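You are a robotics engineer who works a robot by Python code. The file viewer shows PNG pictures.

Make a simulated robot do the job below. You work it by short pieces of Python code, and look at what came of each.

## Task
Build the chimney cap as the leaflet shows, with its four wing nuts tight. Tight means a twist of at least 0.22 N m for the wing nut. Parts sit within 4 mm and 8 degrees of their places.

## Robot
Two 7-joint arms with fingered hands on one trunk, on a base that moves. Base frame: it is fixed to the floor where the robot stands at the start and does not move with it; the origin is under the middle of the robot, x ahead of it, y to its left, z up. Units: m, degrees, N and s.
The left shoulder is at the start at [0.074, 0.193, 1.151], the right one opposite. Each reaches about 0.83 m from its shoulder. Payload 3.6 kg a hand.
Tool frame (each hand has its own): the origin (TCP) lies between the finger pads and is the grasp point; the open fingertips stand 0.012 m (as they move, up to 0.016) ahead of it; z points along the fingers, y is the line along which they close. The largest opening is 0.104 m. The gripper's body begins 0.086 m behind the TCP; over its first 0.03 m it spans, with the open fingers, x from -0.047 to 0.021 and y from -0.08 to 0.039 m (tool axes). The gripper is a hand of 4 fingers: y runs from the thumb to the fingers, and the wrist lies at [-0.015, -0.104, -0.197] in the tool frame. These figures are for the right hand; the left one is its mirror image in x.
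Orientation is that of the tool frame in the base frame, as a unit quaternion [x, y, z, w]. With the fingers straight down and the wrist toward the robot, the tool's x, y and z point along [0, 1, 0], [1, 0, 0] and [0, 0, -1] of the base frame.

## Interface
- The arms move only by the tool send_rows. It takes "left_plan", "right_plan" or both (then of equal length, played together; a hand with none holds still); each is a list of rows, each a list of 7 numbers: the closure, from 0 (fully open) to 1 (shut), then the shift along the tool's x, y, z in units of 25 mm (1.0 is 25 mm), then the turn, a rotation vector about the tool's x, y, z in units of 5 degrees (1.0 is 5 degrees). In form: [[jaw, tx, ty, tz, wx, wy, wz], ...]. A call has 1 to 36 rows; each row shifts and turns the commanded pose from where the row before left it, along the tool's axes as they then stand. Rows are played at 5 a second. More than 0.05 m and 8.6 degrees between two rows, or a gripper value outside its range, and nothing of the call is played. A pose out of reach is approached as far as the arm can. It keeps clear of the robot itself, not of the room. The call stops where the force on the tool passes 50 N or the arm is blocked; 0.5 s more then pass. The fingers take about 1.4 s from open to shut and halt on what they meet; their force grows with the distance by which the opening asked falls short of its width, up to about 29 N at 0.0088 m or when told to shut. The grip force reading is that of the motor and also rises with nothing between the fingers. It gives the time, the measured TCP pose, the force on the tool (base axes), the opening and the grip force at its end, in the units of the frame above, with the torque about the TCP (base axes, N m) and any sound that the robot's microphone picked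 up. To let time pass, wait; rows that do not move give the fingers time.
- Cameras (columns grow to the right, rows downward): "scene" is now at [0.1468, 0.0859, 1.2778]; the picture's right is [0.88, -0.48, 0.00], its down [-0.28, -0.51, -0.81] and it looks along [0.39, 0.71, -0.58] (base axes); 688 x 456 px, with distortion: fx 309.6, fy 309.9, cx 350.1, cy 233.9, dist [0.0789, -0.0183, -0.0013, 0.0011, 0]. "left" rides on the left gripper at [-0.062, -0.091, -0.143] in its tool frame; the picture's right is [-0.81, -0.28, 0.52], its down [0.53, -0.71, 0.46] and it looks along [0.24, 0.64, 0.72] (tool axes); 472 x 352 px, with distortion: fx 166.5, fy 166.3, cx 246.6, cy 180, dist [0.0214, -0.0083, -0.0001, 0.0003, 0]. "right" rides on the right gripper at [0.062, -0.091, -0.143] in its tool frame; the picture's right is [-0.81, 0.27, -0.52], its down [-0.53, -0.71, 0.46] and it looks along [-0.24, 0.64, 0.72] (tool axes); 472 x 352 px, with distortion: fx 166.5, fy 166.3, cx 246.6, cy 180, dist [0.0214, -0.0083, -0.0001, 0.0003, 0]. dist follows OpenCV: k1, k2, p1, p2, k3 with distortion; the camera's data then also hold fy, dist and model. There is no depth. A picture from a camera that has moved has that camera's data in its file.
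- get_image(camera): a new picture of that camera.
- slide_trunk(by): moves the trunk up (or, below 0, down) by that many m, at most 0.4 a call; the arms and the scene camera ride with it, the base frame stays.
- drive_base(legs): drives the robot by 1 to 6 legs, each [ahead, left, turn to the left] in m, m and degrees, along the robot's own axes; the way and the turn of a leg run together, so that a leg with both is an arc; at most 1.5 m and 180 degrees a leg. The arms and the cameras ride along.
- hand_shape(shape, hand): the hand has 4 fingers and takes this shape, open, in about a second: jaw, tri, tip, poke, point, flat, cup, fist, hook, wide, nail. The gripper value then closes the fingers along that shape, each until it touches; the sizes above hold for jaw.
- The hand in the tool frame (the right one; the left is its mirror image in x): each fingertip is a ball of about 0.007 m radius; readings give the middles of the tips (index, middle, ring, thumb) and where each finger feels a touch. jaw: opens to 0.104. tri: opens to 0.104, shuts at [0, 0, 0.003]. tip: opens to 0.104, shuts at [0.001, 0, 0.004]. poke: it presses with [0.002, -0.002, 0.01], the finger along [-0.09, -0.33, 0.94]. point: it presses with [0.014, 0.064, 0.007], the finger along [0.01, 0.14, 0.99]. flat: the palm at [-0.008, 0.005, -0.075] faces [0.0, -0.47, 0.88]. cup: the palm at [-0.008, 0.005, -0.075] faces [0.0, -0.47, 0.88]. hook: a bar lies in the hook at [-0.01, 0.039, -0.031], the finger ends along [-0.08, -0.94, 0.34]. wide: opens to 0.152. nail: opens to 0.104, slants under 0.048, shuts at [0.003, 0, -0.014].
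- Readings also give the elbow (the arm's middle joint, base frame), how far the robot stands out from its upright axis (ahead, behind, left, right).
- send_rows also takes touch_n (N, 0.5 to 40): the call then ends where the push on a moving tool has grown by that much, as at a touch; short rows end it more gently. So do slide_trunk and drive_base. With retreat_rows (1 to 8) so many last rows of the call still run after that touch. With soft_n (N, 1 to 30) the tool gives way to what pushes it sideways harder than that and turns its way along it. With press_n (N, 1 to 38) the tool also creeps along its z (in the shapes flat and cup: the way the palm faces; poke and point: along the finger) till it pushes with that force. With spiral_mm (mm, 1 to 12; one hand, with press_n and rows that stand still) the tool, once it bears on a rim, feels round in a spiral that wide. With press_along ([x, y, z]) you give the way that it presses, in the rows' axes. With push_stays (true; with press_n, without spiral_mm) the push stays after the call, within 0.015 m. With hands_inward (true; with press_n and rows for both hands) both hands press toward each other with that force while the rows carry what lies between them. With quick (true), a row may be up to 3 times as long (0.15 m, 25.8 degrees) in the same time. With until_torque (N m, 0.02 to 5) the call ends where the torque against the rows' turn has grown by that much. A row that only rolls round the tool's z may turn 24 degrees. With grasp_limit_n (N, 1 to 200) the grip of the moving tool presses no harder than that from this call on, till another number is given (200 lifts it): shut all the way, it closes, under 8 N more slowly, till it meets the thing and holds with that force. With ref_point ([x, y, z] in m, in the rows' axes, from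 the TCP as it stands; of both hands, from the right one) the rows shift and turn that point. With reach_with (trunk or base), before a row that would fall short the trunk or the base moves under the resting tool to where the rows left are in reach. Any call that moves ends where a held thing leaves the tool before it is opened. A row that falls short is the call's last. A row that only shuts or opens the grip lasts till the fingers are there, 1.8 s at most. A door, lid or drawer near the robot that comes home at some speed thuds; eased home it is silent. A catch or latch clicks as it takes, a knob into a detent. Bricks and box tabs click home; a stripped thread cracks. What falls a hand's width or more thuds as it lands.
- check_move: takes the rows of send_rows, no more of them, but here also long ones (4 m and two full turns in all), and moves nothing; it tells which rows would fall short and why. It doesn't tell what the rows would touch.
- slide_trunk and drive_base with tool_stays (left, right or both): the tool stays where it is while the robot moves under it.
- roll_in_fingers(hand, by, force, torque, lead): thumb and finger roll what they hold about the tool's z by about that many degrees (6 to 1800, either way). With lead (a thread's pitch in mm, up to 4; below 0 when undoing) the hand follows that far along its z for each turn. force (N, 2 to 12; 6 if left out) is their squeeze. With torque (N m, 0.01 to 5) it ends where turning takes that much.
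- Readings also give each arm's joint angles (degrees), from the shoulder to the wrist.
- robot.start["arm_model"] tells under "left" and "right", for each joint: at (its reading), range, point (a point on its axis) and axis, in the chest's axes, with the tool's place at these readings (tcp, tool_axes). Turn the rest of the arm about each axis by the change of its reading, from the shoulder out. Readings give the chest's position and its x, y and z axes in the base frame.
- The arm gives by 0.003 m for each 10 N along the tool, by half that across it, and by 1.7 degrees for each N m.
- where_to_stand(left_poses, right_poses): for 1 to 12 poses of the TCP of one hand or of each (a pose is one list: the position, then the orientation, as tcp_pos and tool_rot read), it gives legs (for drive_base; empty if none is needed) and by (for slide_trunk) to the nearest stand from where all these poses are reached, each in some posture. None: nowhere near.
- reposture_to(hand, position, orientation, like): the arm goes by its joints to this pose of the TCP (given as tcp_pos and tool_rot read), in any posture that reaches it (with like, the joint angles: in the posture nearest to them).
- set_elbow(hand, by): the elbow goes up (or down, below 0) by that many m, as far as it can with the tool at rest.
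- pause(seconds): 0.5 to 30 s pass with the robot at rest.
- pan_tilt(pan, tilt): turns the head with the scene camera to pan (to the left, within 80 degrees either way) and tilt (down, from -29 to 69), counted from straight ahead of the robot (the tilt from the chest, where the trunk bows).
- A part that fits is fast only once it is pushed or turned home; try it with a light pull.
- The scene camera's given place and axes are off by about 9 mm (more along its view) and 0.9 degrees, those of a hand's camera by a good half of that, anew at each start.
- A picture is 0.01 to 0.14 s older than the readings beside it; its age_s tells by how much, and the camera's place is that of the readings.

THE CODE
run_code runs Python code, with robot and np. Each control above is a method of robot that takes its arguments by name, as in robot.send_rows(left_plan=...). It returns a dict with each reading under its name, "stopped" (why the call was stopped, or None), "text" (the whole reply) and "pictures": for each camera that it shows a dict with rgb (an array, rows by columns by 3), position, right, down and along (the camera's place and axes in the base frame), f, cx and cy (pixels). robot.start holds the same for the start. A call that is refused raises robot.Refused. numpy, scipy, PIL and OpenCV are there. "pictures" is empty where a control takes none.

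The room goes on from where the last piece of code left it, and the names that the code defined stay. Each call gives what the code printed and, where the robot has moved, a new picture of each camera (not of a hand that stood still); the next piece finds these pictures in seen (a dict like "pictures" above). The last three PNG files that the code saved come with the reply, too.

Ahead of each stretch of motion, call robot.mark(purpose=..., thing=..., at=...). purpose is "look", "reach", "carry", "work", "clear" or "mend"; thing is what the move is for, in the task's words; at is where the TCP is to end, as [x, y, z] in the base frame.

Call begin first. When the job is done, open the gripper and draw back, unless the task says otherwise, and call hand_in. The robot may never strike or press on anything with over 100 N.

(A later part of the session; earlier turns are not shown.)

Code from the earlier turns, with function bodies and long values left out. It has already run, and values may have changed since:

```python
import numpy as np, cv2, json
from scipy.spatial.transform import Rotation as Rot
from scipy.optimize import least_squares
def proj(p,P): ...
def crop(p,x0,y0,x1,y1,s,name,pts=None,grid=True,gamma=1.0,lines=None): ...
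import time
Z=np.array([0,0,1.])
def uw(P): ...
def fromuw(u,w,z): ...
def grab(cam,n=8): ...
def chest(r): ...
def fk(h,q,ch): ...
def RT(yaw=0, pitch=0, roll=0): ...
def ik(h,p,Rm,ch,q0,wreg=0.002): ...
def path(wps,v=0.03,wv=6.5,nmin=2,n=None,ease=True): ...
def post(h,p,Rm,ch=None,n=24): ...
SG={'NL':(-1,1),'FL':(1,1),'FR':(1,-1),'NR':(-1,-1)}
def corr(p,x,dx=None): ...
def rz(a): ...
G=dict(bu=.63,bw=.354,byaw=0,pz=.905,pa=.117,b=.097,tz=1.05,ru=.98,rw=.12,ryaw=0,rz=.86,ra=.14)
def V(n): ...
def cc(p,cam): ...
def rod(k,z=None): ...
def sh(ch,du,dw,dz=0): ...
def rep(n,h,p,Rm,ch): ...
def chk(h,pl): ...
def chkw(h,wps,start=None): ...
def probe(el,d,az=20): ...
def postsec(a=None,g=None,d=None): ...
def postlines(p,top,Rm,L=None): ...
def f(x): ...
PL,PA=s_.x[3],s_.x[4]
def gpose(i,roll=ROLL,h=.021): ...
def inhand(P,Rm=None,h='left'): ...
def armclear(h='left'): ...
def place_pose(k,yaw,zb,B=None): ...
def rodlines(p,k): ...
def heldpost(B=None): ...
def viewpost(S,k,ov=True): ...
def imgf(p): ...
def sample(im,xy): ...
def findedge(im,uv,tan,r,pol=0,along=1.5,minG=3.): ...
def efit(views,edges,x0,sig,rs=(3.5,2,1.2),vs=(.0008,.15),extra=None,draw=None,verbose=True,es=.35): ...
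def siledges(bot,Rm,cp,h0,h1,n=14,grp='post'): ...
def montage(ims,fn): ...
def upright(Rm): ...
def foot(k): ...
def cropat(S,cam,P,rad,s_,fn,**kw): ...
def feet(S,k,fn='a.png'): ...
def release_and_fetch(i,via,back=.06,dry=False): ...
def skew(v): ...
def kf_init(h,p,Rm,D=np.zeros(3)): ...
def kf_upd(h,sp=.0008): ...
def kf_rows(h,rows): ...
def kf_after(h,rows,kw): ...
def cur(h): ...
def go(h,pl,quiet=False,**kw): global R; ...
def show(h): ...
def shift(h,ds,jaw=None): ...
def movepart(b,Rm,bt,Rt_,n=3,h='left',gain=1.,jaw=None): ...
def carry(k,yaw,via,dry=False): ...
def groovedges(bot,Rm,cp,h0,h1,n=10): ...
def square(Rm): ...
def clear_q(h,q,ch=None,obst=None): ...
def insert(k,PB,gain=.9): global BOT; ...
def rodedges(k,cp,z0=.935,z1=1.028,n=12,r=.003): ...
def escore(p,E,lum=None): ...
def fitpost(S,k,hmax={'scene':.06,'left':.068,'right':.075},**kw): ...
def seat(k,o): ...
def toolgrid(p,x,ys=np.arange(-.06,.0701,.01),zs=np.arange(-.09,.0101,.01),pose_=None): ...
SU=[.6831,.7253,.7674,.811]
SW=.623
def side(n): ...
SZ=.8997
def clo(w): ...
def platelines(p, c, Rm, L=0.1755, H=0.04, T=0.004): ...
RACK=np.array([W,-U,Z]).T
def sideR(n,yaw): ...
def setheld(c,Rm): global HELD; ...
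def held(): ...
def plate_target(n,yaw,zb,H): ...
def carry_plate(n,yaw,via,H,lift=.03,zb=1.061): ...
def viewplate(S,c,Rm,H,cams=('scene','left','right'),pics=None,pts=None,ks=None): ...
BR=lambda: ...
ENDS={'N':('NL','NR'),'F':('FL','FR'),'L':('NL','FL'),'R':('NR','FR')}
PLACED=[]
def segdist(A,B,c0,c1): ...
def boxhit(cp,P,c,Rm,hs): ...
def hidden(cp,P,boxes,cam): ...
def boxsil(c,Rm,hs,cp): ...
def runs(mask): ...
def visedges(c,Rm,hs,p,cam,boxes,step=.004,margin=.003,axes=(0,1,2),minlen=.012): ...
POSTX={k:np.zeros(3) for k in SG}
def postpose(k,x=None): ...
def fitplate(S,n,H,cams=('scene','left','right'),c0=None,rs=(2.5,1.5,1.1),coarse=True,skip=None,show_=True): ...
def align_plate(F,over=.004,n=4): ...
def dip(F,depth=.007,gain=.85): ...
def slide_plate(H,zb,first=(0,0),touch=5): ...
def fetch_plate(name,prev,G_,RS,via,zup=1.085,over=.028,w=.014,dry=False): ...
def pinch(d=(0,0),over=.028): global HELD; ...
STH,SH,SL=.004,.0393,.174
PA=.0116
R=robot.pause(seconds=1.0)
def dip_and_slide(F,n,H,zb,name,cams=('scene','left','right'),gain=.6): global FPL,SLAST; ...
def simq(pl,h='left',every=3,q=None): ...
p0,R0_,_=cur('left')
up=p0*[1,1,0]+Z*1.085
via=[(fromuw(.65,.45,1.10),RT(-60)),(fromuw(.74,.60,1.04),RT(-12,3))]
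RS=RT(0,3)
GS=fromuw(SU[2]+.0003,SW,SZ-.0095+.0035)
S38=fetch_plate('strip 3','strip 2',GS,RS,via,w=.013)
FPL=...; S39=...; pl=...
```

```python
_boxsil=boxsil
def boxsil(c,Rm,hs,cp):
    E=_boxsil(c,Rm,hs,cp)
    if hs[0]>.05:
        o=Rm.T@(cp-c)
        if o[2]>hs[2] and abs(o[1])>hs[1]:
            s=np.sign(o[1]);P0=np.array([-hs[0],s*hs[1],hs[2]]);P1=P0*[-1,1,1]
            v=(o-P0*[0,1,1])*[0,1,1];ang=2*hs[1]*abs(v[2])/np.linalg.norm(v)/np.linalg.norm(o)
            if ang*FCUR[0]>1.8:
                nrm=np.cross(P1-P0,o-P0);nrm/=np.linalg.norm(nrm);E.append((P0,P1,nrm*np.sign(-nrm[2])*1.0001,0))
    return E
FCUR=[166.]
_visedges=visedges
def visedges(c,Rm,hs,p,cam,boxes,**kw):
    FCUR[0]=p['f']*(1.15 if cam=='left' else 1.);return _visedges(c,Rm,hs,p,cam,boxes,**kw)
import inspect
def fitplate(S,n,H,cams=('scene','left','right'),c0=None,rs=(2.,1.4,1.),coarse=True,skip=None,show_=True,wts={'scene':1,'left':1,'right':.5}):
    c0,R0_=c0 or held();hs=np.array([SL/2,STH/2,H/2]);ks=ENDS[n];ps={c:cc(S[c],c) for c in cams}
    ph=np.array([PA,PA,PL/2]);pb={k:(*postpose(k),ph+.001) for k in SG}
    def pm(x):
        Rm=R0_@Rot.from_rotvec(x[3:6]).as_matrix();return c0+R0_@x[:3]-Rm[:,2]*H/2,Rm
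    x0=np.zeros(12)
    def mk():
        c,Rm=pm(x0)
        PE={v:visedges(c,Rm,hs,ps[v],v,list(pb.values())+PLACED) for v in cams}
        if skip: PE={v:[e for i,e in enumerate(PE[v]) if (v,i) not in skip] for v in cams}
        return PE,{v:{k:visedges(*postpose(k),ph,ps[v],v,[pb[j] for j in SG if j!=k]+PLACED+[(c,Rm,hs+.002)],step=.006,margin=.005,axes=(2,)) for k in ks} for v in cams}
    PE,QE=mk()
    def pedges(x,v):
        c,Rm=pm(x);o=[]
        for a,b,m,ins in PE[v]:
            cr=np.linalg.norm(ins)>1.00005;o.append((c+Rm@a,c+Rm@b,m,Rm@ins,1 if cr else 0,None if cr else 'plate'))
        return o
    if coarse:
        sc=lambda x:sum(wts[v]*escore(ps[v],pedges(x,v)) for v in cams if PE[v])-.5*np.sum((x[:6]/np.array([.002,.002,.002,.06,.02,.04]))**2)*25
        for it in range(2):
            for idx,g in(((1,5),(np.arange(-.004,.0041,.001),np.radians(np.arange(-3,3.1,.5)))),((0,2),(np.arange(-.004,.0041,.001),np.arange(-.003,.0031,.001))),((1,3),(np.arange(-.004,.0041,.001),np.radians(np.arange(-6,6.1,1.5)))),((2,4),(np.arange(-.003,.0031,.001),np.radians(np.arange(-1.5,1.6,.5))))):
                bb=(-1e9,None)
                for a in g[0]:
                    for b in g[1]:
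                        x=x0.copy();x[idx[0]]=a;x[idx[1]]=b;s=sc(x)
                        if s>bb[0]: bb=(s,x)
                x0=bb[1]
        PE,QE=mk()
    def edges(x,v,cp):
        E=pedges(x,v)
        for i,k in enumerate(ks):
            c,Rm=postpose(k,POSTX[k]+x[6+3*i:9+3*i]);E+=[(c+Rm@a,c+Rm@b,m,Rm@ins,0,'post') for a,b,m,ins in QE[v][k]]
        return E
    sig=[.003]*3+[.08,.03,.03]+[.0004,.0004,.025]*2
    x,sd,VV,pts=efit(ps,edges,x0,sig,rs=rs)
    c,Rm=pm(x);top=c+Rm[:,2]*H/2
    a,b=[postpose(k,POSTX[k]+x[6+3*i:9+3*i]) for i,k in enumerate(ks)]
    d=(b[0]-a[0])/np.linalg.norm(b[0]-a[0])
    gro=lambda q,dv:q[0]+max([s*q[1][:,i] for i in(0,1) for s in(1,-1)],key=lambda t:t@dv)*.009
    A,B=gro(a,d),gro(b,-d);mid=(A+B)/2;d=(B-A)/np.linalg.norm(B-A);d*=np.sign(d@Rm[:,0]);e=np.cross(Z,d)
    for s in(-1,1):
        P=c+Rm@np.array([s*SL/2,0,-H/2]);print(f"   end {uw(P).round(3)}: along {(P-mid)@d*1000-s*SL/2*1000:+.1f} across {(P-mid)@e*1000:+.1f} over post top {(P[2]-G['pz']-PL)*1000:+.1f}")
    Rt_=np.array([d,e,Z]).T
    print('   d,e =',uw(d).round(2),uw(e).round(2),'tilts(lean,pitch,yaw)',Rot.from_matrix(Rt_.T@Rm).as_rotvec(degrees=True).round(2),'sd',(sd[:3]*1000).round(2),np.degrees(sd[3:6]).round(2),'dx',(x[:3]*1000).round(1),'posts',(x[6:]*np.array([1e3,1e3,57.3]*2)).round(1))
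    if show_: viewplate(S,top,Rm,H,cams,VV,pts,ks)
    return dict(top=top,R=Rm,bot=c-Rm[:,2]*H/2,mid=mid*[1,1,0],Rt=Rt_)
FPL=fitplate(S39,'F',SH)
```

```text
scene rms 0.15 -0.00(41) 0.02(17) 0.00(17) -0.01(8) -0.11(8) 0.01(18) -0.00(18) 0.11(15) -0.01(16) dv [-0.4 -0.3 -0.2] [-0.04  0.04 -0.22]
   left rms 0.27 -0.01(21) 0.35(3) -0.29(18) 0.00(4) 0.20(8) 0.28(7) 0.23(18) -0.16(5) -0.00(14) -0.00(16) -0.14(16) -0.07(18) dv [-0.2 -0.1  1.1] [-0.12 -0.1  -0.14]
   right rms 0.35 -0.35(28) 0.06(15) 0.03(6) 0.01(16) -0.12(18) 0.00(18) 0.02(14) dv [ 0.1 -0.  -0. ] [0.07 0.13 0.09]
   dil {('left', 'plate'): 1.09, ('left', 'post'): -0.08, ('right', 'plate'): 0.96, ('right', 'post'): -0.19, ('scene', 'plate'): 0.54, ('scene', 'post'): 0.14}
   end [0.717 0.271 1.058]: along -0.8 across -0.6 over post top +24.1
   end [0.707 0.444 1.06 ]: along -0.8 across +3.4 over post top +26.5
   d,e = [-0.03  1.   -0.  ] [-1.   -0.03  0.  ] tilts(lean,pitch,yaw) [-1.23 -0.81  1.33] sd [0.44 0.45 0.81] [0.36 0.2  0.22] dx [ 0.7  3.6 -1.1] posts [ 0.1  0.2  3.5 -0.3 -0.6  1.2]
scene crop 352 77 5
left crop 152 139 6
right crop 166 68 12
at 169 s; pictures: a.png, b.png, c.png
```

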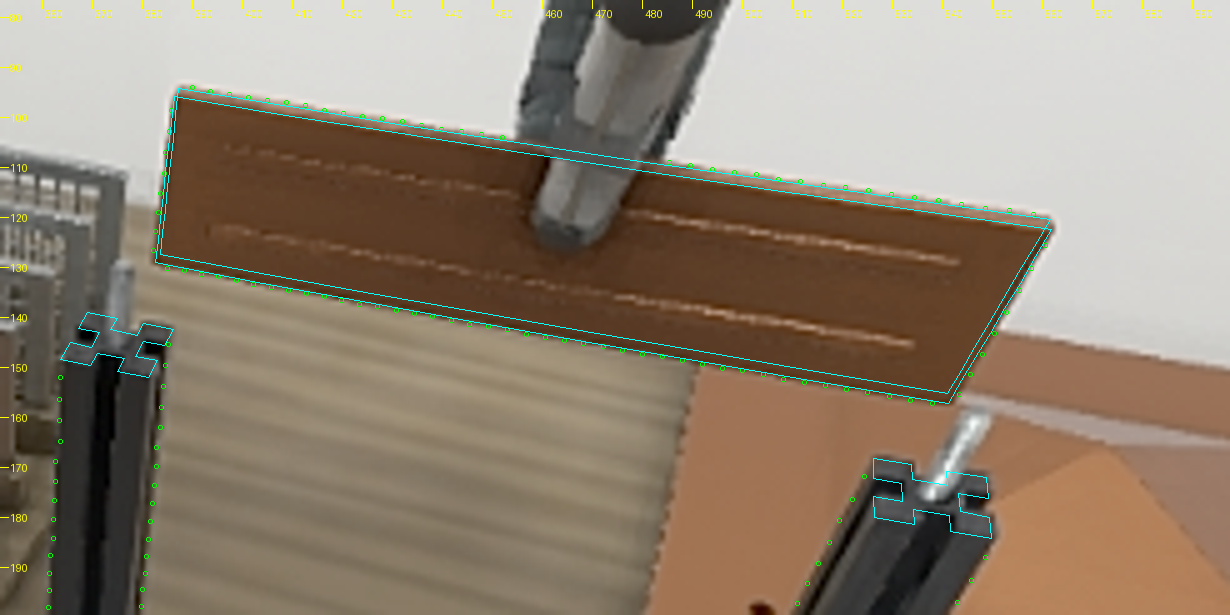

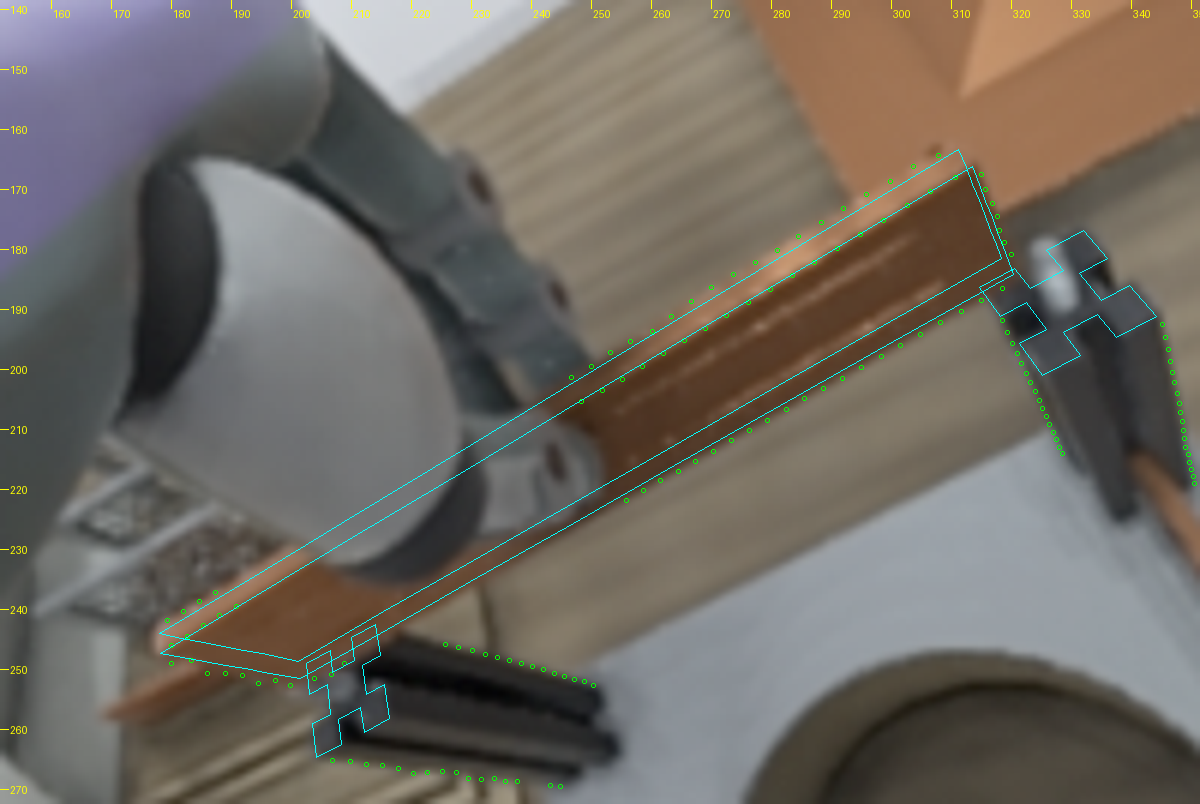

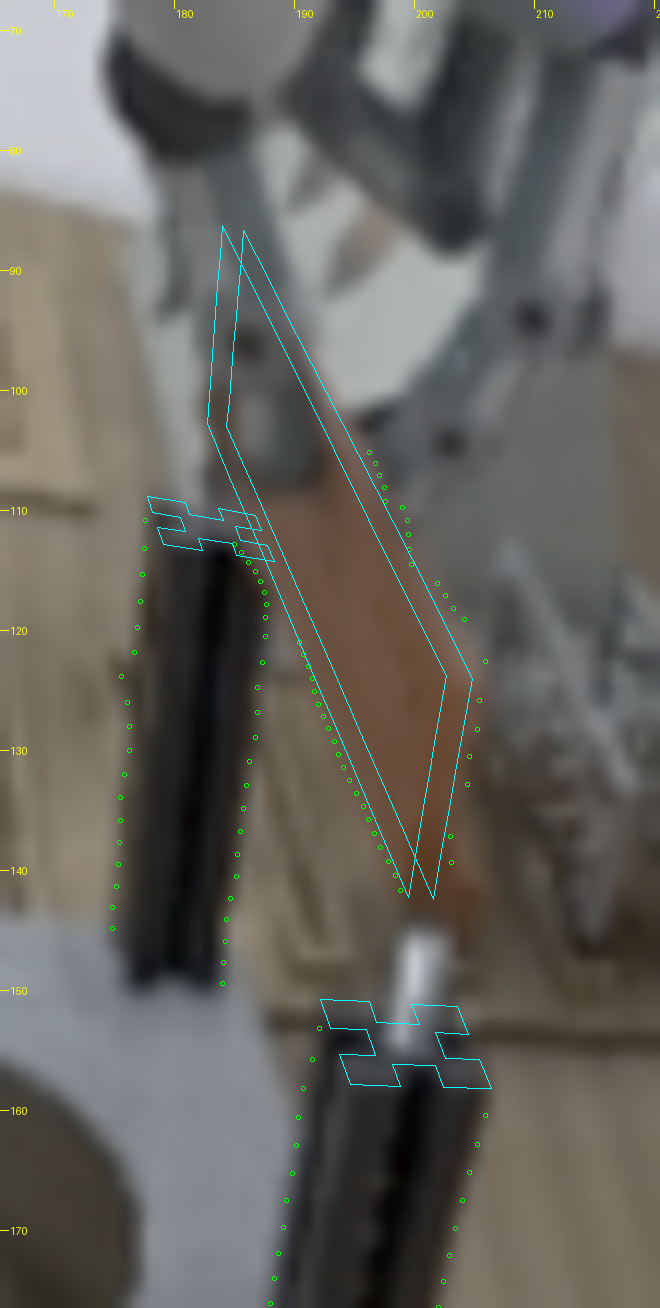

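```python
def efit(views,edges,x0,sig,rs=(3.5,2,1.2),vs=(.0008,.15),extra=None,verbose=True,es=.35,dsig={'plate':.02}):
    names=list(views);nx=len(x0);x0=np.array(x0,float);sig=np.array(sig,float)
    groups=sorted({(v,e[5]) for v in names for e in edges(x0,v,views[v]['position']) if e[5]})
    ds=np.array([dsig.get(g[1],.4) for g in groups])
    X=np.r_[x0,np.zeros(6*len(names)+len(groups))];vsig=np.r_[[vs[0]]*3,[np.radians(vs[1])]*3]
    def geo(X,v):
        p=corr(views[v],X[nx+6*names.index(v):][:6]);E=edges(X[:nx],v,views[v]['position'])
        P=np.vstack([np.linspace(e[0],e[1],e[2]) for e in E]);return p,E,P
    for r in rs:
        M={}
        for v in names:
            p,E,P=geo(X,v);D=np.vstack([np.tile((e[1]-e[0])/np.linalg.norm(e[1]-e[0]),(e[2],1)) for e in E])
            uv=proj(p,P);tan=proj(p,P+D*1e-3)-uv;nr=np.c_[-tan[:,1],tan[:,0]]
            ins=np.vstack([np.linspace(e[0],e[1],e[2])+(np.zeros(3) if e[3] is None else e[3]*1e-3) for e in E])
            out=-np.sign(((proj(p,ins)-uv)*nr).sum(1))
            pol=np.concatenate([[e[4]]*e[2] for e in E])*out
            gi=np.concatenate([[groups.index((v,e[5])) if e[5] else -1]*e[2] for e in E])
            dil=np.r_[X[nx+6*len(names):],0][gi]*out
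            nn=nr/np.linalg.norm(nr,axis=1,keepdims=True)
            m,nn,ok,st_=findedge(imgf(views[v]),uv+nn*dil[:,None],tan,r,pol)
            M[v]=(m,nn,ok,out,gi,np.clip(st_/15,.2,1))
        def f(X,rep=False):
            res=[]
            for v in names:
                p,E,P=geo(X,v);m,nn,ok,out,gi,w=M[v]
                e=((proj(p,P)-m)*nn).sum(1)+np.r_[X[nx+6*len(names):],0][gi]*out
                if rep:
                    i=0;o=[]
                    for ed in E: k=ok[i:i+ed[2]];o.append(f"{np.median((-e*out)[i:i+ed[2]][k]):.2f}({k.sum()}/{ed[2]})" if k.any() else '-');i+=ed[2]
                    print('  ',v,'rms %.2f'%e[ok].std(),' '.join(o),'dv',(X[nx+6*names.index(v):][:3]*1000).round(1),np.degrees(X[nx+6*names.index(v)+3:][:3]).round(2))
                res.append((e*w)[ok]/es);res.append(X[nx+6*names.index(v):][:6]/vsig*PW)
            res.append((X[:nx]-x0)/sig);res.append(X[nx+6*len(names):]/ds)
            if extra: res.append(extra(X[:nx],{v:corr(views[v],X[nx+6*names.index(v):][:6]) for v in names}))
            return np.concatenate(res)
        sc=np.r_[sig,np.tile(vsig,len(names)),ds]
        s_=least_squares(lambda y:f(y*sc),X/sc,loss='soft_l1',f_scale=1.0,max_nfev=25);X=s_.x*sc
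    if verbose: f(X,True);print('   dil',{g:round(float(d),2) for g,d in zip(groups,X[nx+6*len(names):]) if abs(d)>.3})
    sd=np.sqrt(np.diag(np.linalg.inv(s_.jac.T@s_.jac)))*sc
    return X[:nx],sd[:nx],{v:corr(views[v],X[nx+6*names.index(v):][:6]) for v in names},{v:M[v][0][M[v][2]] for v in names}
PW=1.0
F0=FPL
FPL=fitplate(S39,'F',SH,c0=(F0['top'],F0['R']),coarse=False,rs=(2,1.5,1.3))
```

```text
scene rms 0.28 0.06(41/41) 0.07(16/16) 0.08(17/17) 0.08(8/8) 0.09(8/8) 0.01(18/18) -0.02(18/18) 0.16(18/18) -0.05(16/16) dv [ 0.  -0.7  0.7] [ 0.11  0.   -0.04]
   left rms 0.45 -0.08(21/21) 0.07(3/3) 1.07(16/18) 0.80(4/4) 0.10(7/8) -0.18(7/8) -0.62(17/17) -0.15(5/5) -0.02(14/14) 0.03(16/18) -0.08(17/17) -0.02(18/18) dv [-1.  -0.3  1.4] [-0.16 -0.04 -0.25]
   right rms 0.43 0.10(28/30) 0.58(16/18) 0.74(6/8) -0.05(17/17) -0.09(18/18) -0.05(18/18) 0.05(14/14) dv [-0.3 -0.3  0.2] [0.14 0.16 0.05]
   dil {}
   end [0.716 0.27  1.059]: along -1.0 across +0.7 over post top +24.7
   end [0.705 0.444 1.062]: along -1.1 across +5.6 over post top +28.5
   d,e = [-0.03  1.   -0.  ] [-1.   -0.03  0.  ] tilts(lean,pitch,yaw) [ 1.39 -1.23  1.63] sd [0.37 0.48 0.99] [0.28 0.17 0.24] dx [-0.4  0.1  1.3] posts [-0.1 -0.1  2.8 -0.3 -0.2  0.8]
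scene crop 350 76 5
left crop 151 138 6
right crop 164 67 12
at 169 s; pictures: a.png, b.png, c.png
```

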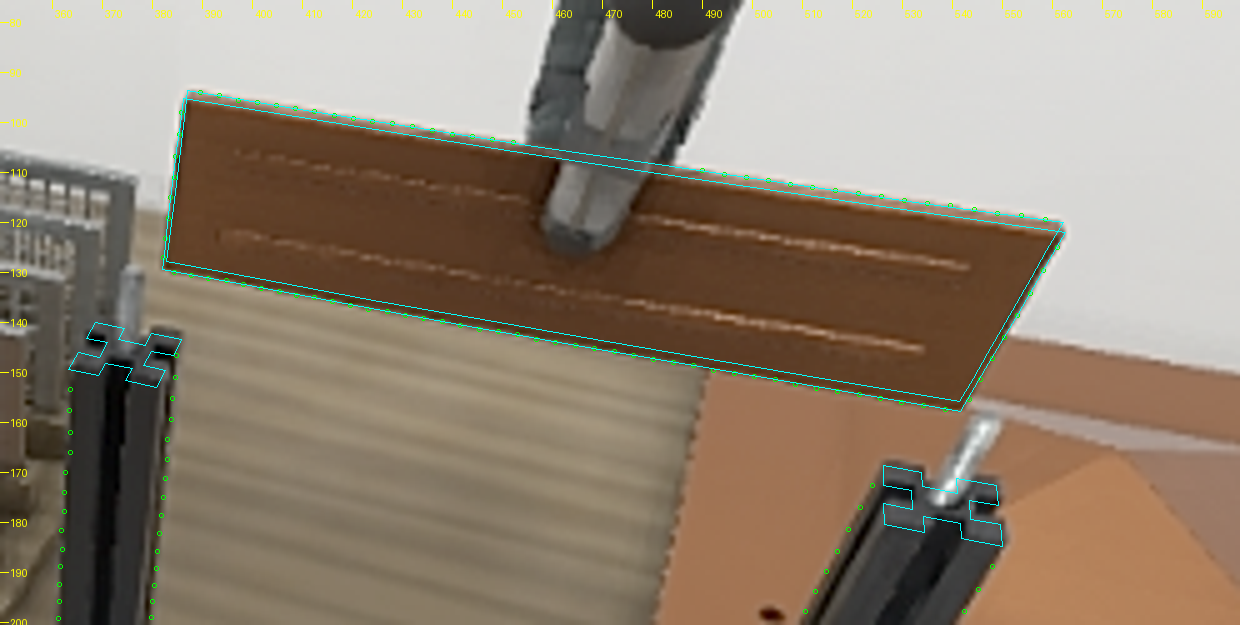

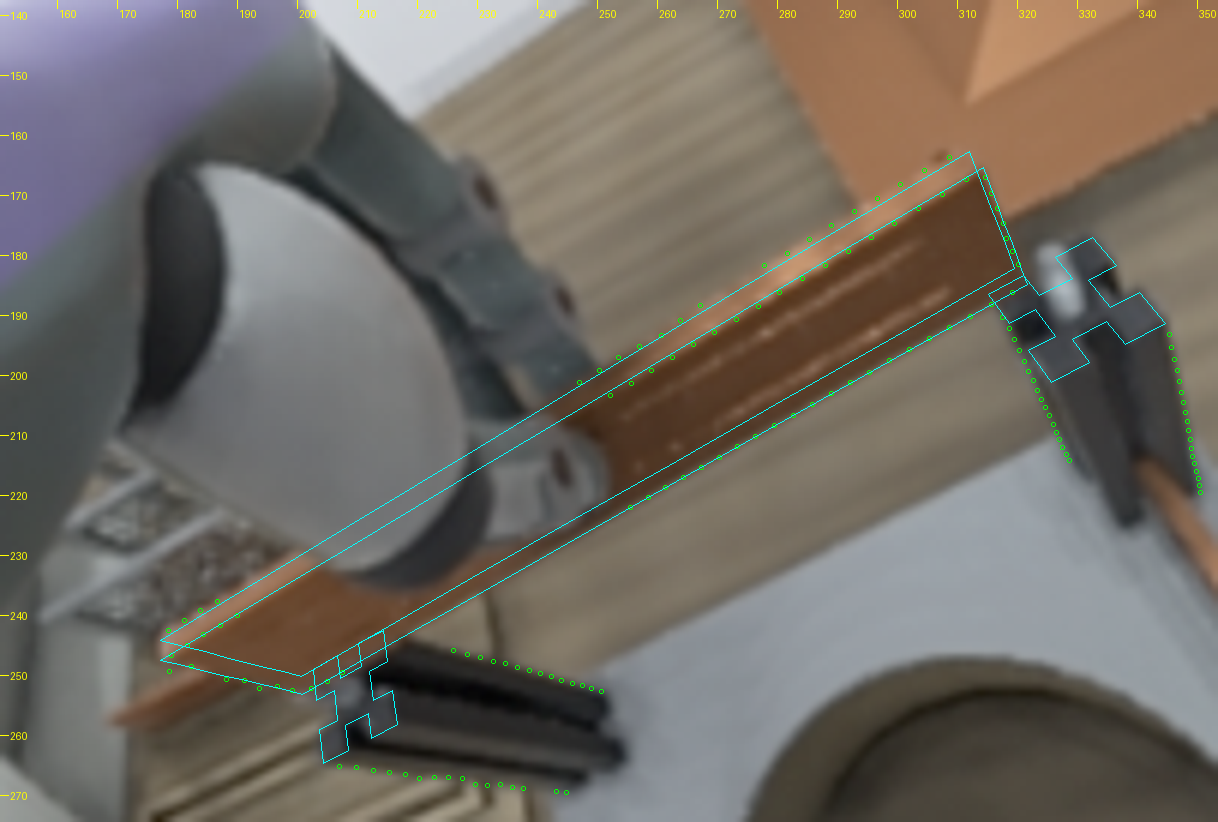

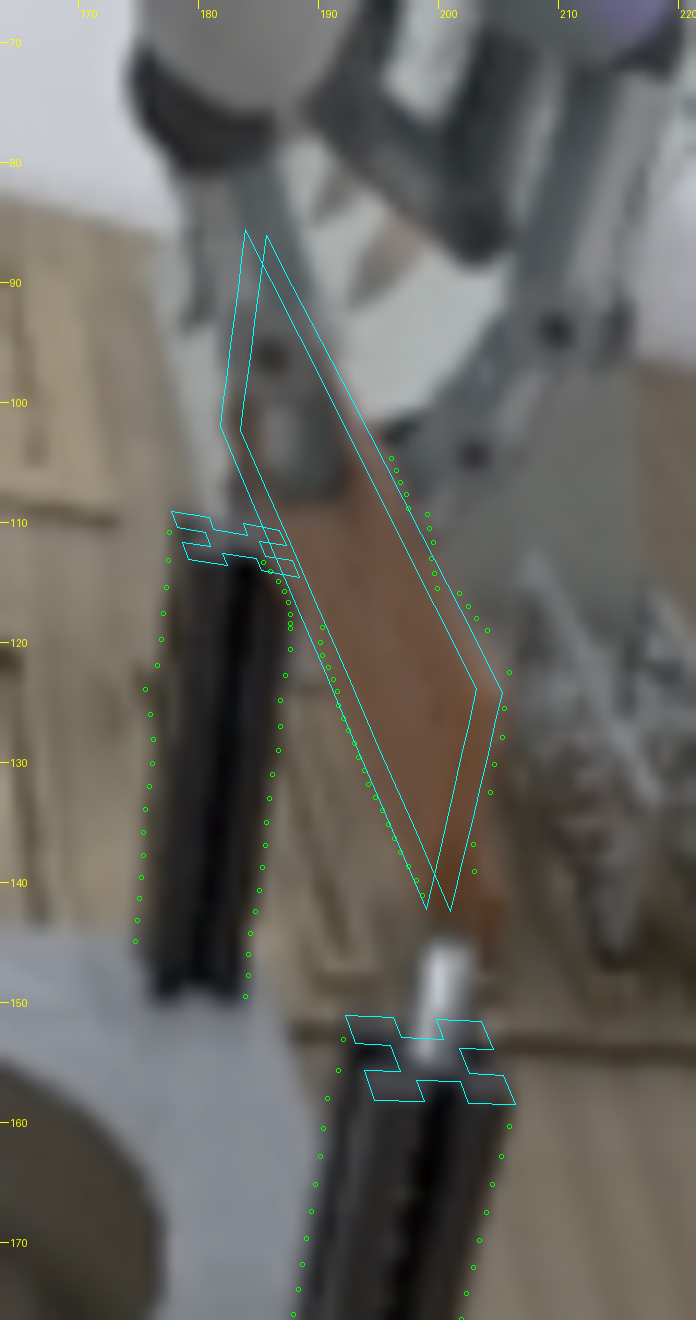

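```python
G.setdefault('ring',.074);RING=[.074]
G.pop('ring')
def basesegs(pa,ring):
    E=[];c=fromuw(G['bu'],G['bw'],G['pz']);B=BR()
    for i in range(4):
        Rf=B@Rot.from_euler('z',90*i,degrees=True).as_matrix()
        for t in np.arange(-.1,.099,.025): E.append((c+Rf@[pa,t+.003,0],c+Rf@[pa,t+.022,0],3,-Rf[:,0],0,None,('rim',i)))
    for a in np.radians(np.arange(0,360,10)):
        n_=B@[np.cos(a),np.sin(a),0];t=np.cross(Z,n_);E.append((c+n_*ring-t*.0015,c+n_*ring+t*.0015,2,-n_,1,None,('ring',0)))
    return E
def topsegs(k,x=None,PLx=None,PAx=None):
    c,Rm=postpose(k,x);L=PLx or PL;a=PAx or PA;c=c+Z*(L-PL/2);E=[]
    for i in range(4):
        Rf=Rm@Rot.from_euler('z',90*i,degrees=True).as_matrix()
        for s in(1,-1): E.append((c+Rf@[a,s*.0062,0],c+Rf@[a,s*.009,0],2,-Rf[:,0],0,None,('top',Rf[:,0])))
    return E
def allboxes(extra=()): return [(*postpose(k),np.array([PA,PA,PL/2])+.001) for k in SG]+[(rod(k,1.045),BR(),np.array([.004,.004,.011])) for k in SG]+PLACED+list(extra)
def vismask(p,cam,E,boxes,hand=True):
    P=np.array([[e[0],e[1]] for e in E]).reshape(-1,3);uv=proj(p,P);H_,W_=p['rgb'].shape[:2];cp=p['position']
    ok=(uv>4).all(1)&(uv[:,0]<W_-5)&(uv[:,1]<H_-5)&(((P-cp)@p['along'])/np.linalg.norm(P-cp,axis=1)>.45)
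    if hand: ok&=~hidden(cp,P,boxes,cam)
    else:
        for c,Rm,hs in boxes: ok&=~boxhit(cp,P,c,Rm,np.array(hs))
    return ok.reshape(-1,2).all(1)
def anchors(p,cam,ks=(),extra=(),hand=True,bare=False):
    """indices of the base and post-top segments that this picture shows"""
    cp=p['position'];bx=[] if bare else allboxes(extra)
    E=basesegs(G['pa'],RING[0]);m=vismask(p,cam,E,[(c,Rm,hs+.002) for c,Rm,hs in bx],hand)
    m&=np.array([e[6][0]=='ring' or (e[3]@(cp-e[0])>0) or True for e in E])
    T={}
    for k in ks:
        Ek=topsegs(k);own=[b for b in bx if np.linalg.norm((b[0]-rod(k))[:2])>.005 or b[2][2]<.02]
        T[k]=vismask(p,cam,Ek,own,hand)&np.array([e[6][1]@(cp-e[0])<-.25*np.linalg.norm((cp-e[0])[:2]) for e in Ek])
    return m,T
vv={'s2':V('s2'),'r2':V('r2'),'l6':V('l6')}
MK={v:anchors(vv[v],v,hand=False,bare=True)[0] for v in vv}
def edges(x,v,cp): return [e[:6] for e,m in zip(basesegs(x[0],x[1]),MK[v]) if m]
import io,contextlib
with contextlib.redirect_stdout(io.StringIO()) as o_: x,sd,VV,pts=efit(vv,edges,[G['pa'],.074],[.001,.003],rs=(4,2,1.2))
print(x,sd,[l[-60:] for l in o_.getvalue().split('\n')]);RING[0]=x[1]
p=cc(S39['scene'],'scene');m,T=anchors(p,'scene',SG)
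def edges(x,v,cp):
    E=[e[:6] for e,k in zip(basesegs(G['pa'],RING[0]),m) if k]
    for k in SG: E+=[e[:6] for e,j in zip(topsegs(k,None,x[0],x[1]),T[k]) if j]
    return E
with contextlib.redirect_stdout(io.StringIO()) as o_: x,sd,VV,pts=efit({'scene':p},edges,[PL,PA],[.002,.001],rs=(2.5,1.5,1.2))
print(x,sd,[l[-60:] for l in o_.getvalue().split('\n')])
crop(S39['scene'],290,125,590,420,4,'a.png',gamma=.7,pts=pts['scene'])
```

```text
[0.1148 0.0766] [0.0002 0.0001] [' 0.10(2/2) 0.04(2/2) dv [ 0.  -0.2  0. ] [-0.01 -0.01 -0.08]', '0.41(2/2) -0.66(2/2) dv [ 0.6 -1.1 -0.4] [-0.06 -0.03 -0.03]', '0.01(2/2) -0.33(2/2) dv [ 0.2 -0.8  0.7] [-0.07  0.08 -0.12]', '   dil {}', '']
[0.1195 0.0115] [0.0004 0.0003] ['-0.23(2/2) 0.11(2/2) dv [-0.3  0.1  0.7] [-0.01 -0.   -0.22]', '   dil {}', '']
at 169 s; pictures: a.png
```

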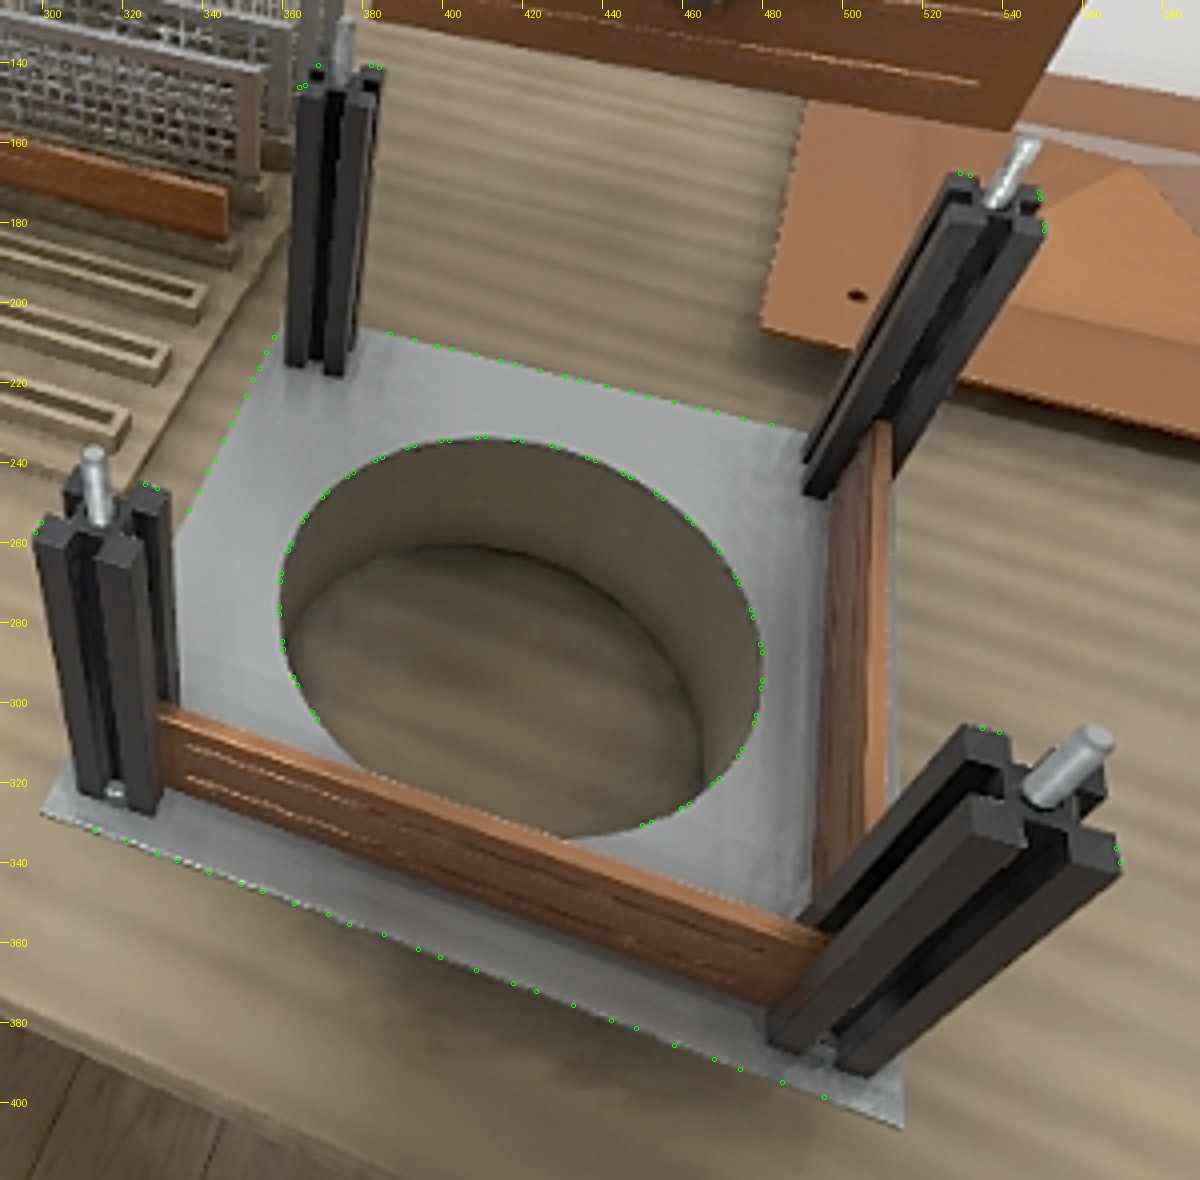

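```python
PL=.1195;PA=.0116;STH=.0045;SH=.0395
KS=list(SG)
def mkanch(ps,extra=()):
    A={};ph=np.array([PA,PA,PL/2])
    for v,p in ps.items():
        m,T=anchors(p,v,KS,extra);cp=p['position']
        E=basesegs(G['pa'],RING[0]);m&=np.array([e[6][0]=='ring' or e[3]@(cp-e[0])>0 for e in E])
        Q={k:visedges(*postpose(k),ph,p,v,[b for b in allboxes(extra) if np.linalg.norm((b[0]-rod(k))[:2])>.005],step=.008,margin=.005,axes=(2,)) for k in KS}
        A[v]=([e[:6] for e,k in zip(E,m) if k],T,Q)
    return A
def anchedges(A,v,xp):
    E=list(A[v][0])
    for i,k in enumerate(KS):
        x=POSTX[k]+xp[3*i:3*i+3];c,Rm=postpose(k,x)
        E+=[(c+Rm@a,c+Rm@b,m,Rm@ins,0,'post') for a,b,m,ins in A[v][2][k]]
        if A[v][1][k].any(): E+=[e[:6] for e,j in zip(topsegs(k,x),A[v][1][k]) if j]
    return E
def anchorfit(S,cams=('scene','left','right'),extra=(),upd=False):
    ps={c:cc(S[c],c) for c in cams};A=mkanch(ps,extra)
    with contextlib.redirect_stdout(io.StringIO()) as o_:
        x,sd,VV,pts=efit(ps,lambda x,v,cp:anchedges(A,v,x),np.zeros(12),[.0004,.0004,.025]*4,rs=(3,1.3),dsig={'post':.1})
    for l in o_.getvalue().split('\n')[:len(cams)]: print('  ',l[:20],l[l.find('dv'):])
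    PX={k:POSTX[k]+x[3*i:3*i+3] for i,k in enumerate(KS)}
    print('   posts',{k:(PX[k]*[1e3,1e3,57.3]).round(1).tolist() for k in KS})
    return VV,PX,pts
def fitplate(S,n,H,cams=('scene','left','right'),c0=None,rs=(2.,1.4,1.1),coarse=True,skip=None,show_=True,wts={'scene':1,'left':1,'right':.5},anch=None):
    global ANCH
    c0,R0_=c0 or held();hs=np.array([SL/2,STH/2,H/2]);ks=ENDS[n]
    ANCH=anch or anchorfit(S,cams,[(c0-R0_[:,2]*H/2,R0_,hs+.004)]);ps,PX,_=ANCH;ps={c:ps[c] for c in cams}
    def pm(x):
        Rm=R0_@Rot.from_rotvec(x[3:6]).as_matrix();return c0+R0_@x[:3]-Rm[:,2]*H/2,Rm
    x0=np.zeros(6)
    def mk():
        c,Rm=pm(x0);PE={v:visedges(c,Rm,hs,ps[v],v,allboxes()) for v in cams}
        if skip: PE={v:[e for i,e in enumerate(PE[v]) if (v,i) not in skip] for v in cams}
        return PE
    PE=mk()
    def pedges(x,v,cp=None):
        c,Rm=pm(x);o=[]
        for a,b,m,ins in PE[v]:
            cr=np.linalg.norm(ins)>1.00005;o.append((c+Rm@a,c+Rm@b,m,Rm@ins,1 if cr else 0,None))
        return o
    if coarse:
        sc=lambda x:sum(wts[v]*escore(ps[v],pedges(x,v)) for v in cams if PE[v])-.5*np.sum((x[:6]/np.array([.002,.002,.002,.06,.02,.04]))**2)*25
        for it in range(2):
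            for idx,g in(((1,5),(np.arange(-.004,.0041,.001),np.radians(np.arange(-3,3.1,.5)))),((0,2),(np.arange(-.004,.0041,.001),np.arange(-.003,.0031,.001))),((1,3),(np.arange(-.004,.0041,.001),np.radians(np.arange(-6,6.1,1.5)))),((2,4),(np.arange(-.003,.0031,.001),np.radians(np.arange(-1.5,1.6,.5))))):
                bb=(-1e9,None)
                for a in g[0]:
                    for b in g[1]:
                        x=x0.copy();x[idx[0]]=a;x[idx[1]]=b;s=sc(x)
                        if s>bb[0]: bb=(s,x)
                x0=bb[1]
        PE=mk()
    x,sd,VV,pts=efit({v:ps[v] for v in cams if PE[v]},pedges,x0,[.003]*3+[.08,.03,.03],rs=rs,vs=(.0001,.02))
    c,Rm=pm(x);top=c+Rm[:,2]*H/2
    a,b=[postpose(k,PX[k]) for k in ks]
    d=(b[0]-a[0])/np.linalg.norm(b[0]-a[0])
    gro=lambda q,dv:q[0]+max([s*q[1][:,i] for i in(0,1) for s in(1,-1)],key=lambda t:t@dv)*.009
    A,B=gro(a,d),gro(b,-d);mid=(A+B)/2;d=(B-A)/np.linalg.norm(B-A);d*=np.sign(d@Rm[:,0]);e=np.cross(Z,d)
    for s in(-1,1):
        P=c+Rm@np.array([s*SL/2,0,-H/2]);print(f"   end {uw(P).round(3)}: along {(P-mid)@d*1000-s*SL/2*1000:+.1f} across {(P-mid)@e*1000:+.1f} over post top {(P[2]-G['pz']-PL)*1000:+.1f}")
    Rt_=np.array([d,e,Z]).T
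    print('   d,e =',uw(d).round(2),uw(e).round(2),'tilts(lean,pitch,yaw)',Rot.from_matrix(Rt_.T@Rm).as_rotvec(degrees=True).round(2),'sd',(sd[:3]*1000).round(2),np.degrees(sd[3:6]).round(2),'dx',(x[:3]*1000).round(1))
    if show_: viewplate(S,top,Rm,H,list(VV),VV,pts,ks)
    return dict(top=top,R=Rm,bot=c-Rm[:,2]*H/2,mid=mid*[1,1,0],Rt=Rt_)
t0=time.time();FPL=fitplate(S39,'F',SH);print(time.time()-t0)
```

```text
scene rms 0.19 -0 dv [-0.3  0.2  0.2] [ 0.03 -0.   -0.07]
      left rms 0.19 0.0 dv [-0.4  0.2  1.7] [-0.17  0.03 -0.07]
      right rms 0.27 0. dv [ 1.  -1.1 -0.5] [ 0.04  0.06 -0.11]
   posts {'NL': [0.8, -0.0, -0.6], 'FL': [-0.2, 0.0, 3.2], 'FR': [-0.3, -0.5, 1.2], 'NR': [-0.6, 0.2, 3.0]}
   scene rms 0.12 -0.02(41/41) 0.02(16/16) 0.03(17/17) 0.21(8/8) 0.13(8/8) dv [ 0.  -0.1  0. ] [ 0.03  0.   -0.  ]
   left rms 0.43 -0.02(21/21) 0.30(3/3) 0.87(16/18) 0.60(4/4) 0.10(6/8) 0.02(7/8) -0.32(17/17) -0.02(5/5) dv [ 0.1  0.1 -0. ] [-0.01  0.01 -0.  ]
   right rms 0.65 -0.39(27/31) -0.28(16/18) 1.12(1/8) dv [ 0. -0. -0.] [0. 0. 0.]
   dil {}
   end [0.715 0.27  1.058]: along -0.9 across +1.4 over post top +23.6
   end [0.705 0.444 1.061]: along -0.9 across +5.0 over post top +26.6
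   d,e = [-0.03  1.   -0.  ] [-1.   -0.03  0.  ] tilts(lean,pitch,yaw) [ 0.71 -0.99  1.2 ] sd [0.17 0.26 0.31] [0.2  0.09 0.12] dx [ 0.5  4.2 -0.4]
scene crop 351 76 5
left crop 151 138 6
right crop 165 68 12
7.853111505508423
at 169 s; pictures: a.png, b.png, c.png
```

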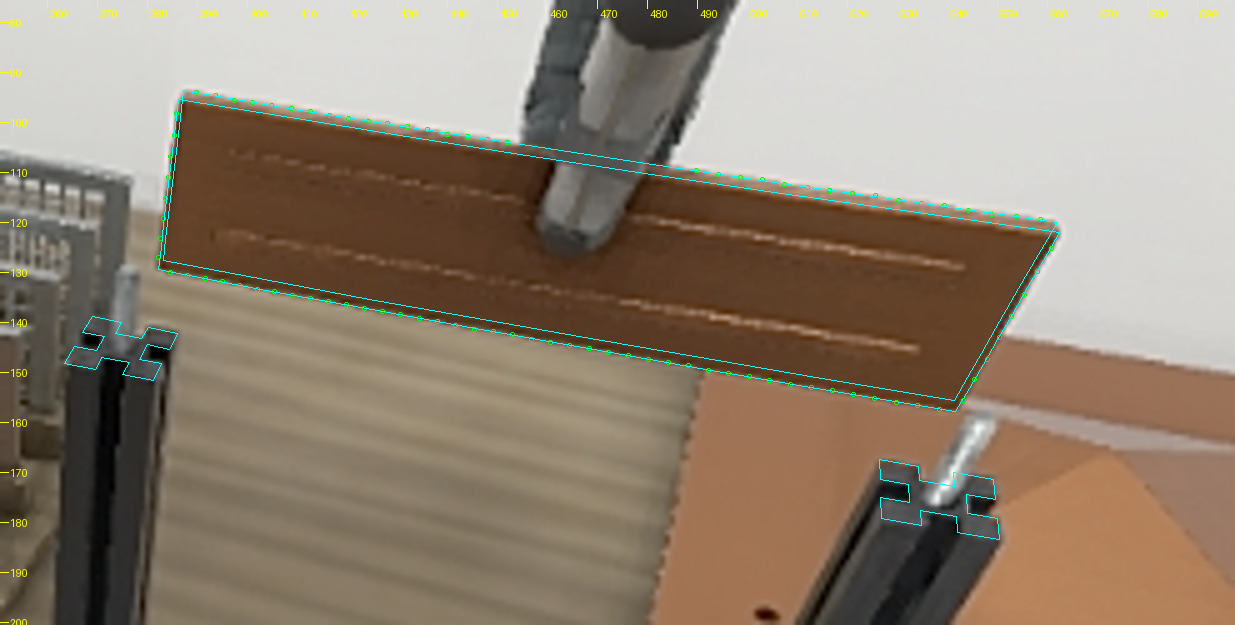

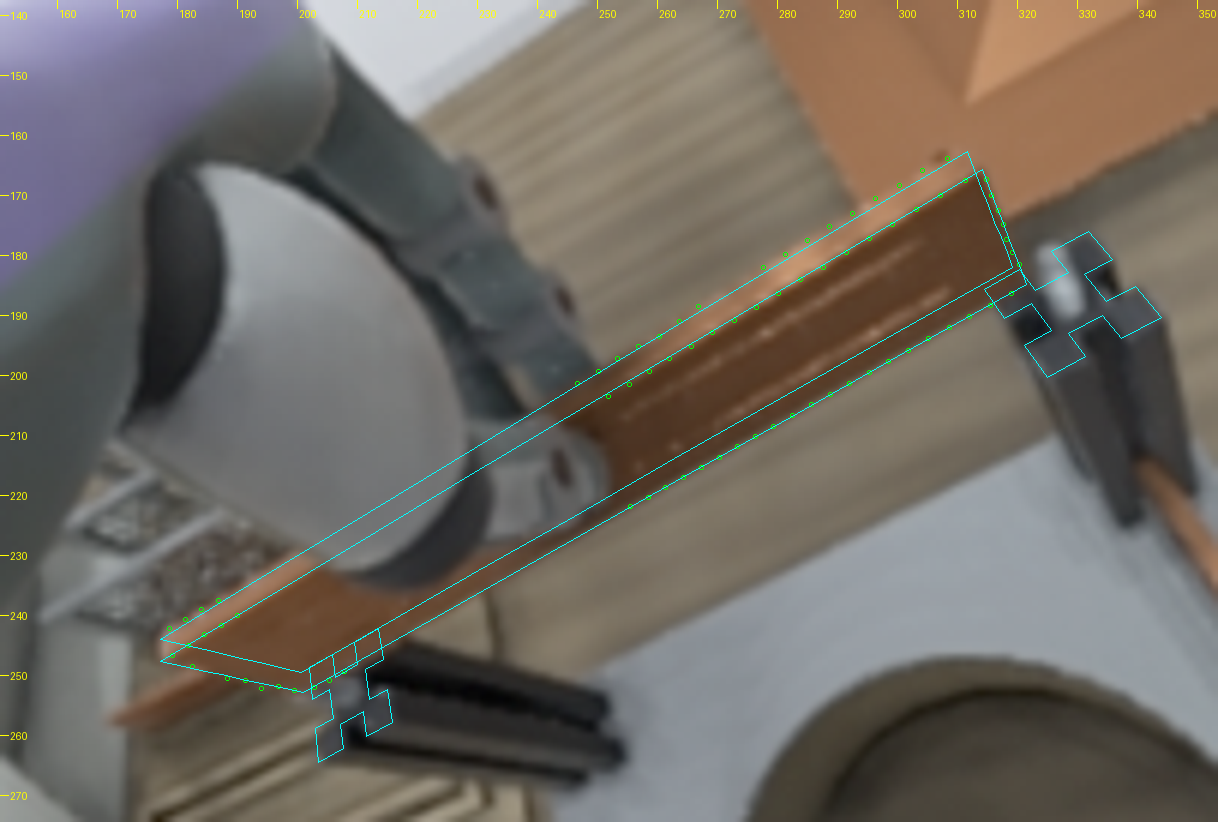

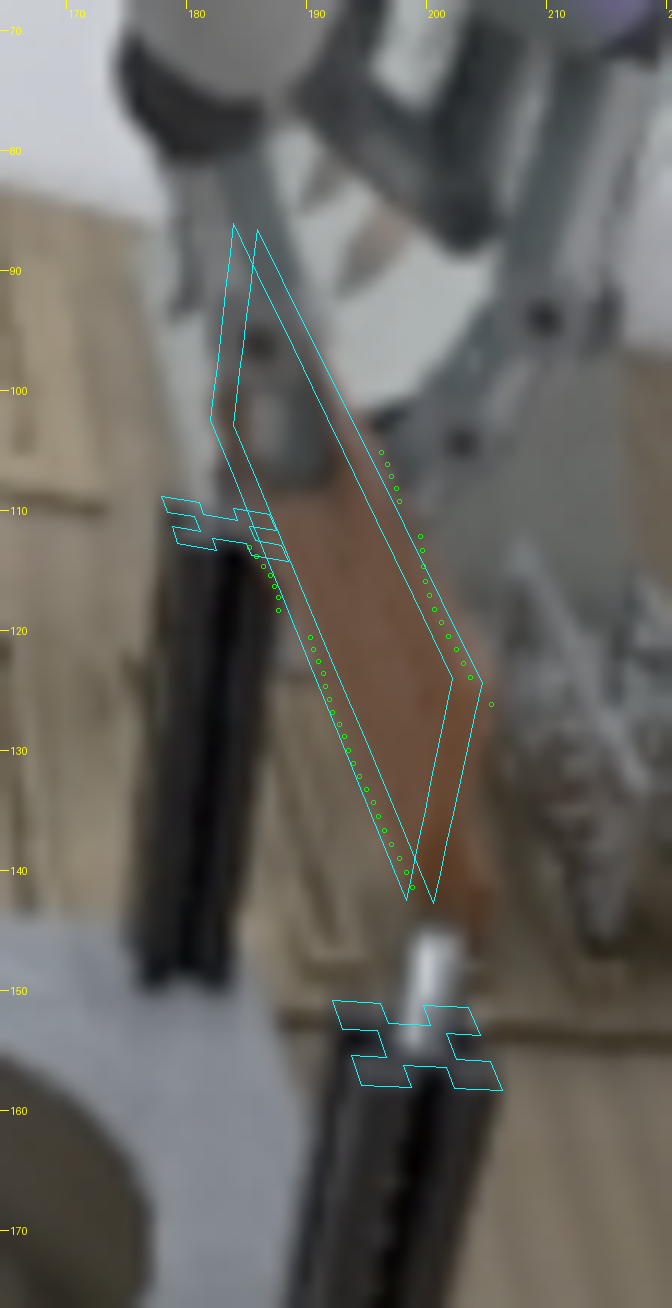

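```python
import inspect
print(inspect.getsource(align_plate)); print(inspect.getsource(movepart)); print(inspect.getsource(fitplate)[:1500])
align_plate(FPL)
S40={c:grab(c,6) for c in('scene','left','right')}
FPL=fitplate(S40,'F',SH)
```

```text
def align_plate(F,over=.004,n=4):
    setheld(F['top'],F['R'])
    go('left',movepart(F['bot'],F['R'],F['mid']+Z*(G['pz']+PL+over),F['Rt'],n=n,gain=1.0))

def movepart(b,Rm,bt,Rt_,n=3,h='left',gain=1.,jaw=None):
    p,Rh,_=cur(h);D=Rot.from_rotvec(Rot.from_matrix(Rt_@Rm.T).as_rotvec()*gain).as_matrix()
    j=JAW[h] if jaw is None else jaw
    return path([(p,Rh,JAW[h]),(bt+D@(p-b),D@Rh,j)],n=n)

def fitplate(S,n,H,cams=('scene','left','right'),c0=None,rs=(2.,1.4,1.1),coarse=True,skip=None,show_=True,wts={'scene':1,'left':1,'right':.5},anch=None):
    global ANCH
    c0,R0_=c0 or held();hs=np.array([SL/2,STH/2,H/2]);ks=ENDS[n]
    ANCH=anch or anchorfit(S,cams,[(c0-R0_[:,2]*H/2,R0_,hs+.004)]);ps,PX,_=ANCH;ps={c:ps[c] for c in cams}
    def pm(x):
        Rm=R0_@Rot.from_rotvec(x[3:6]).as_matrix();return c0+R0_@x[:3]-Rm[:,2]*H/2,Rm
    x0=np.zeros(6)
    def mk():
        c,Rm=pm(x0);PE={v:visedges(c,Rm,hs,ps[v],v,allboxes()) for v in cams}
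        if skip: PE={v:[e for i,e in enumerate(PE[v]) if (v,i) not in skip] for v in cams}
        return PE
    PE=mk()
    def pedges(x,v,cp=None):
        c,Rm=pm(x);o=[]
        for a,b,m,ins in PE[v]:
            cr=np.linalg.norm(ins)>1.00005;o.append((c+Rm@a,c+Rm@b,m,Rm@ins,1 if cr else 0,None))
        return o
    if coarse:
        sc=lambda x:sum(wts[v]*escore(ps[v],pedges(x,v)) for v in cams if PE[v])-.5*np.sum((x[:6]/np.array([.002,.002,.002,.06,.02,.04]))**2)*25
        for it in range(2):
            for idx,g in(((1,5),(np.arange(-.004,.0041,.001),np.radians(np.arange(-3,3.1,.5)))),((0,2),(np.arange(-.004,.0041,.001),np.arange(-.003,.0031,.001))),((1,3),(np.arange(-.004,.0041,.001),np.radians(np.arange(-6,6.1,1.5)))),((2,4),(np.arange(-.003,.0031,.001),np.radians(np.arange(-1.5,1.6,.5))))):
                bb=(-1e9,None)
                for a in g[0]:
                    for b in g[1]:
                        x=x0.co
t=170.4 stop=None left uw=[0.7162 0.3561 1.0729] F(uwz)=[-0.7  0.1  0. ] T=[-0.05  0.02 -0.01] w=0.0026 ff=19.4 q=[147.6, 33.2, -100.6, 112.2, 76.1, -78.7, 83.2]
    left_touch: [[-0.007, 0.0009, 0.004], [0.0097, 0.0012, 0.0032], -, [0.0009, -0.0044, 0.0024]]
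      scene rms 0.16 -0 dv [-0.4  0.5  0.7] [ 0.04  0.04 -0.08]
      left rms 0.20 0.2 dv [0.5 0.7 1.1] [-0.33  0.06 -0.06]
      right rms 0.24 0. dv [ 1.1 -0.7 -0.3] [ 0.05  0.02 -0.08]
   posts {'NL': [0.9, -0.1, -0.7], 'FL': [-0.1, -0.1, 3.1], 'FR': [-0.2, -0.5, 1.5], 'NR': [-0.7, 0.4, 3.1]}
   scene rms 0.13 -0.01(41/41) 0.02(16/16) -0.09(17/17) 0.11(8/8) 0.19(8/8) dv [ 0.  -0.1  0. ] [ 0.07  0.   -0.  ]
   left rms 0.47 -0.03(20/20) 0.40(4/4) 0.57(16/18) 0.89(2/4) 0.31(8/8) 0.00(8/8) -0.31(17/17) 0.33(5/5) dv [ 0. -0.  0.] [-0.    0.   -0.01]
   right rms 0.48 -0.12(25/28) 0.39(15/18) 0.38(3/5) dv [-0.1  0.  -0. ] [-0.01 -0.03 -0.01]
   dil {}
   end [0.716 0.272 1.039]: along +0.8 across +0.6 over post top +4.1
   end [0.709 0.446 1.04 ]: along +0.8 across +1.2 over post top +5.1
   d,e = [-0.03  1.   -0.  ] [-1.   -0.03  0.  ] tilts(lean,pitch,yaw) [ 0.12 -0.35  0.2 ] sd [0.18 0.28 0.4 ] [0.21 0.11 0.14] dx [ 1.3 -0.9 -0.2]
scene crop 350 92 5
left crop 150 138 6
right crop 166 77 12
at 170 s; pictures: scene, left, a.png, b.png, c.png
```

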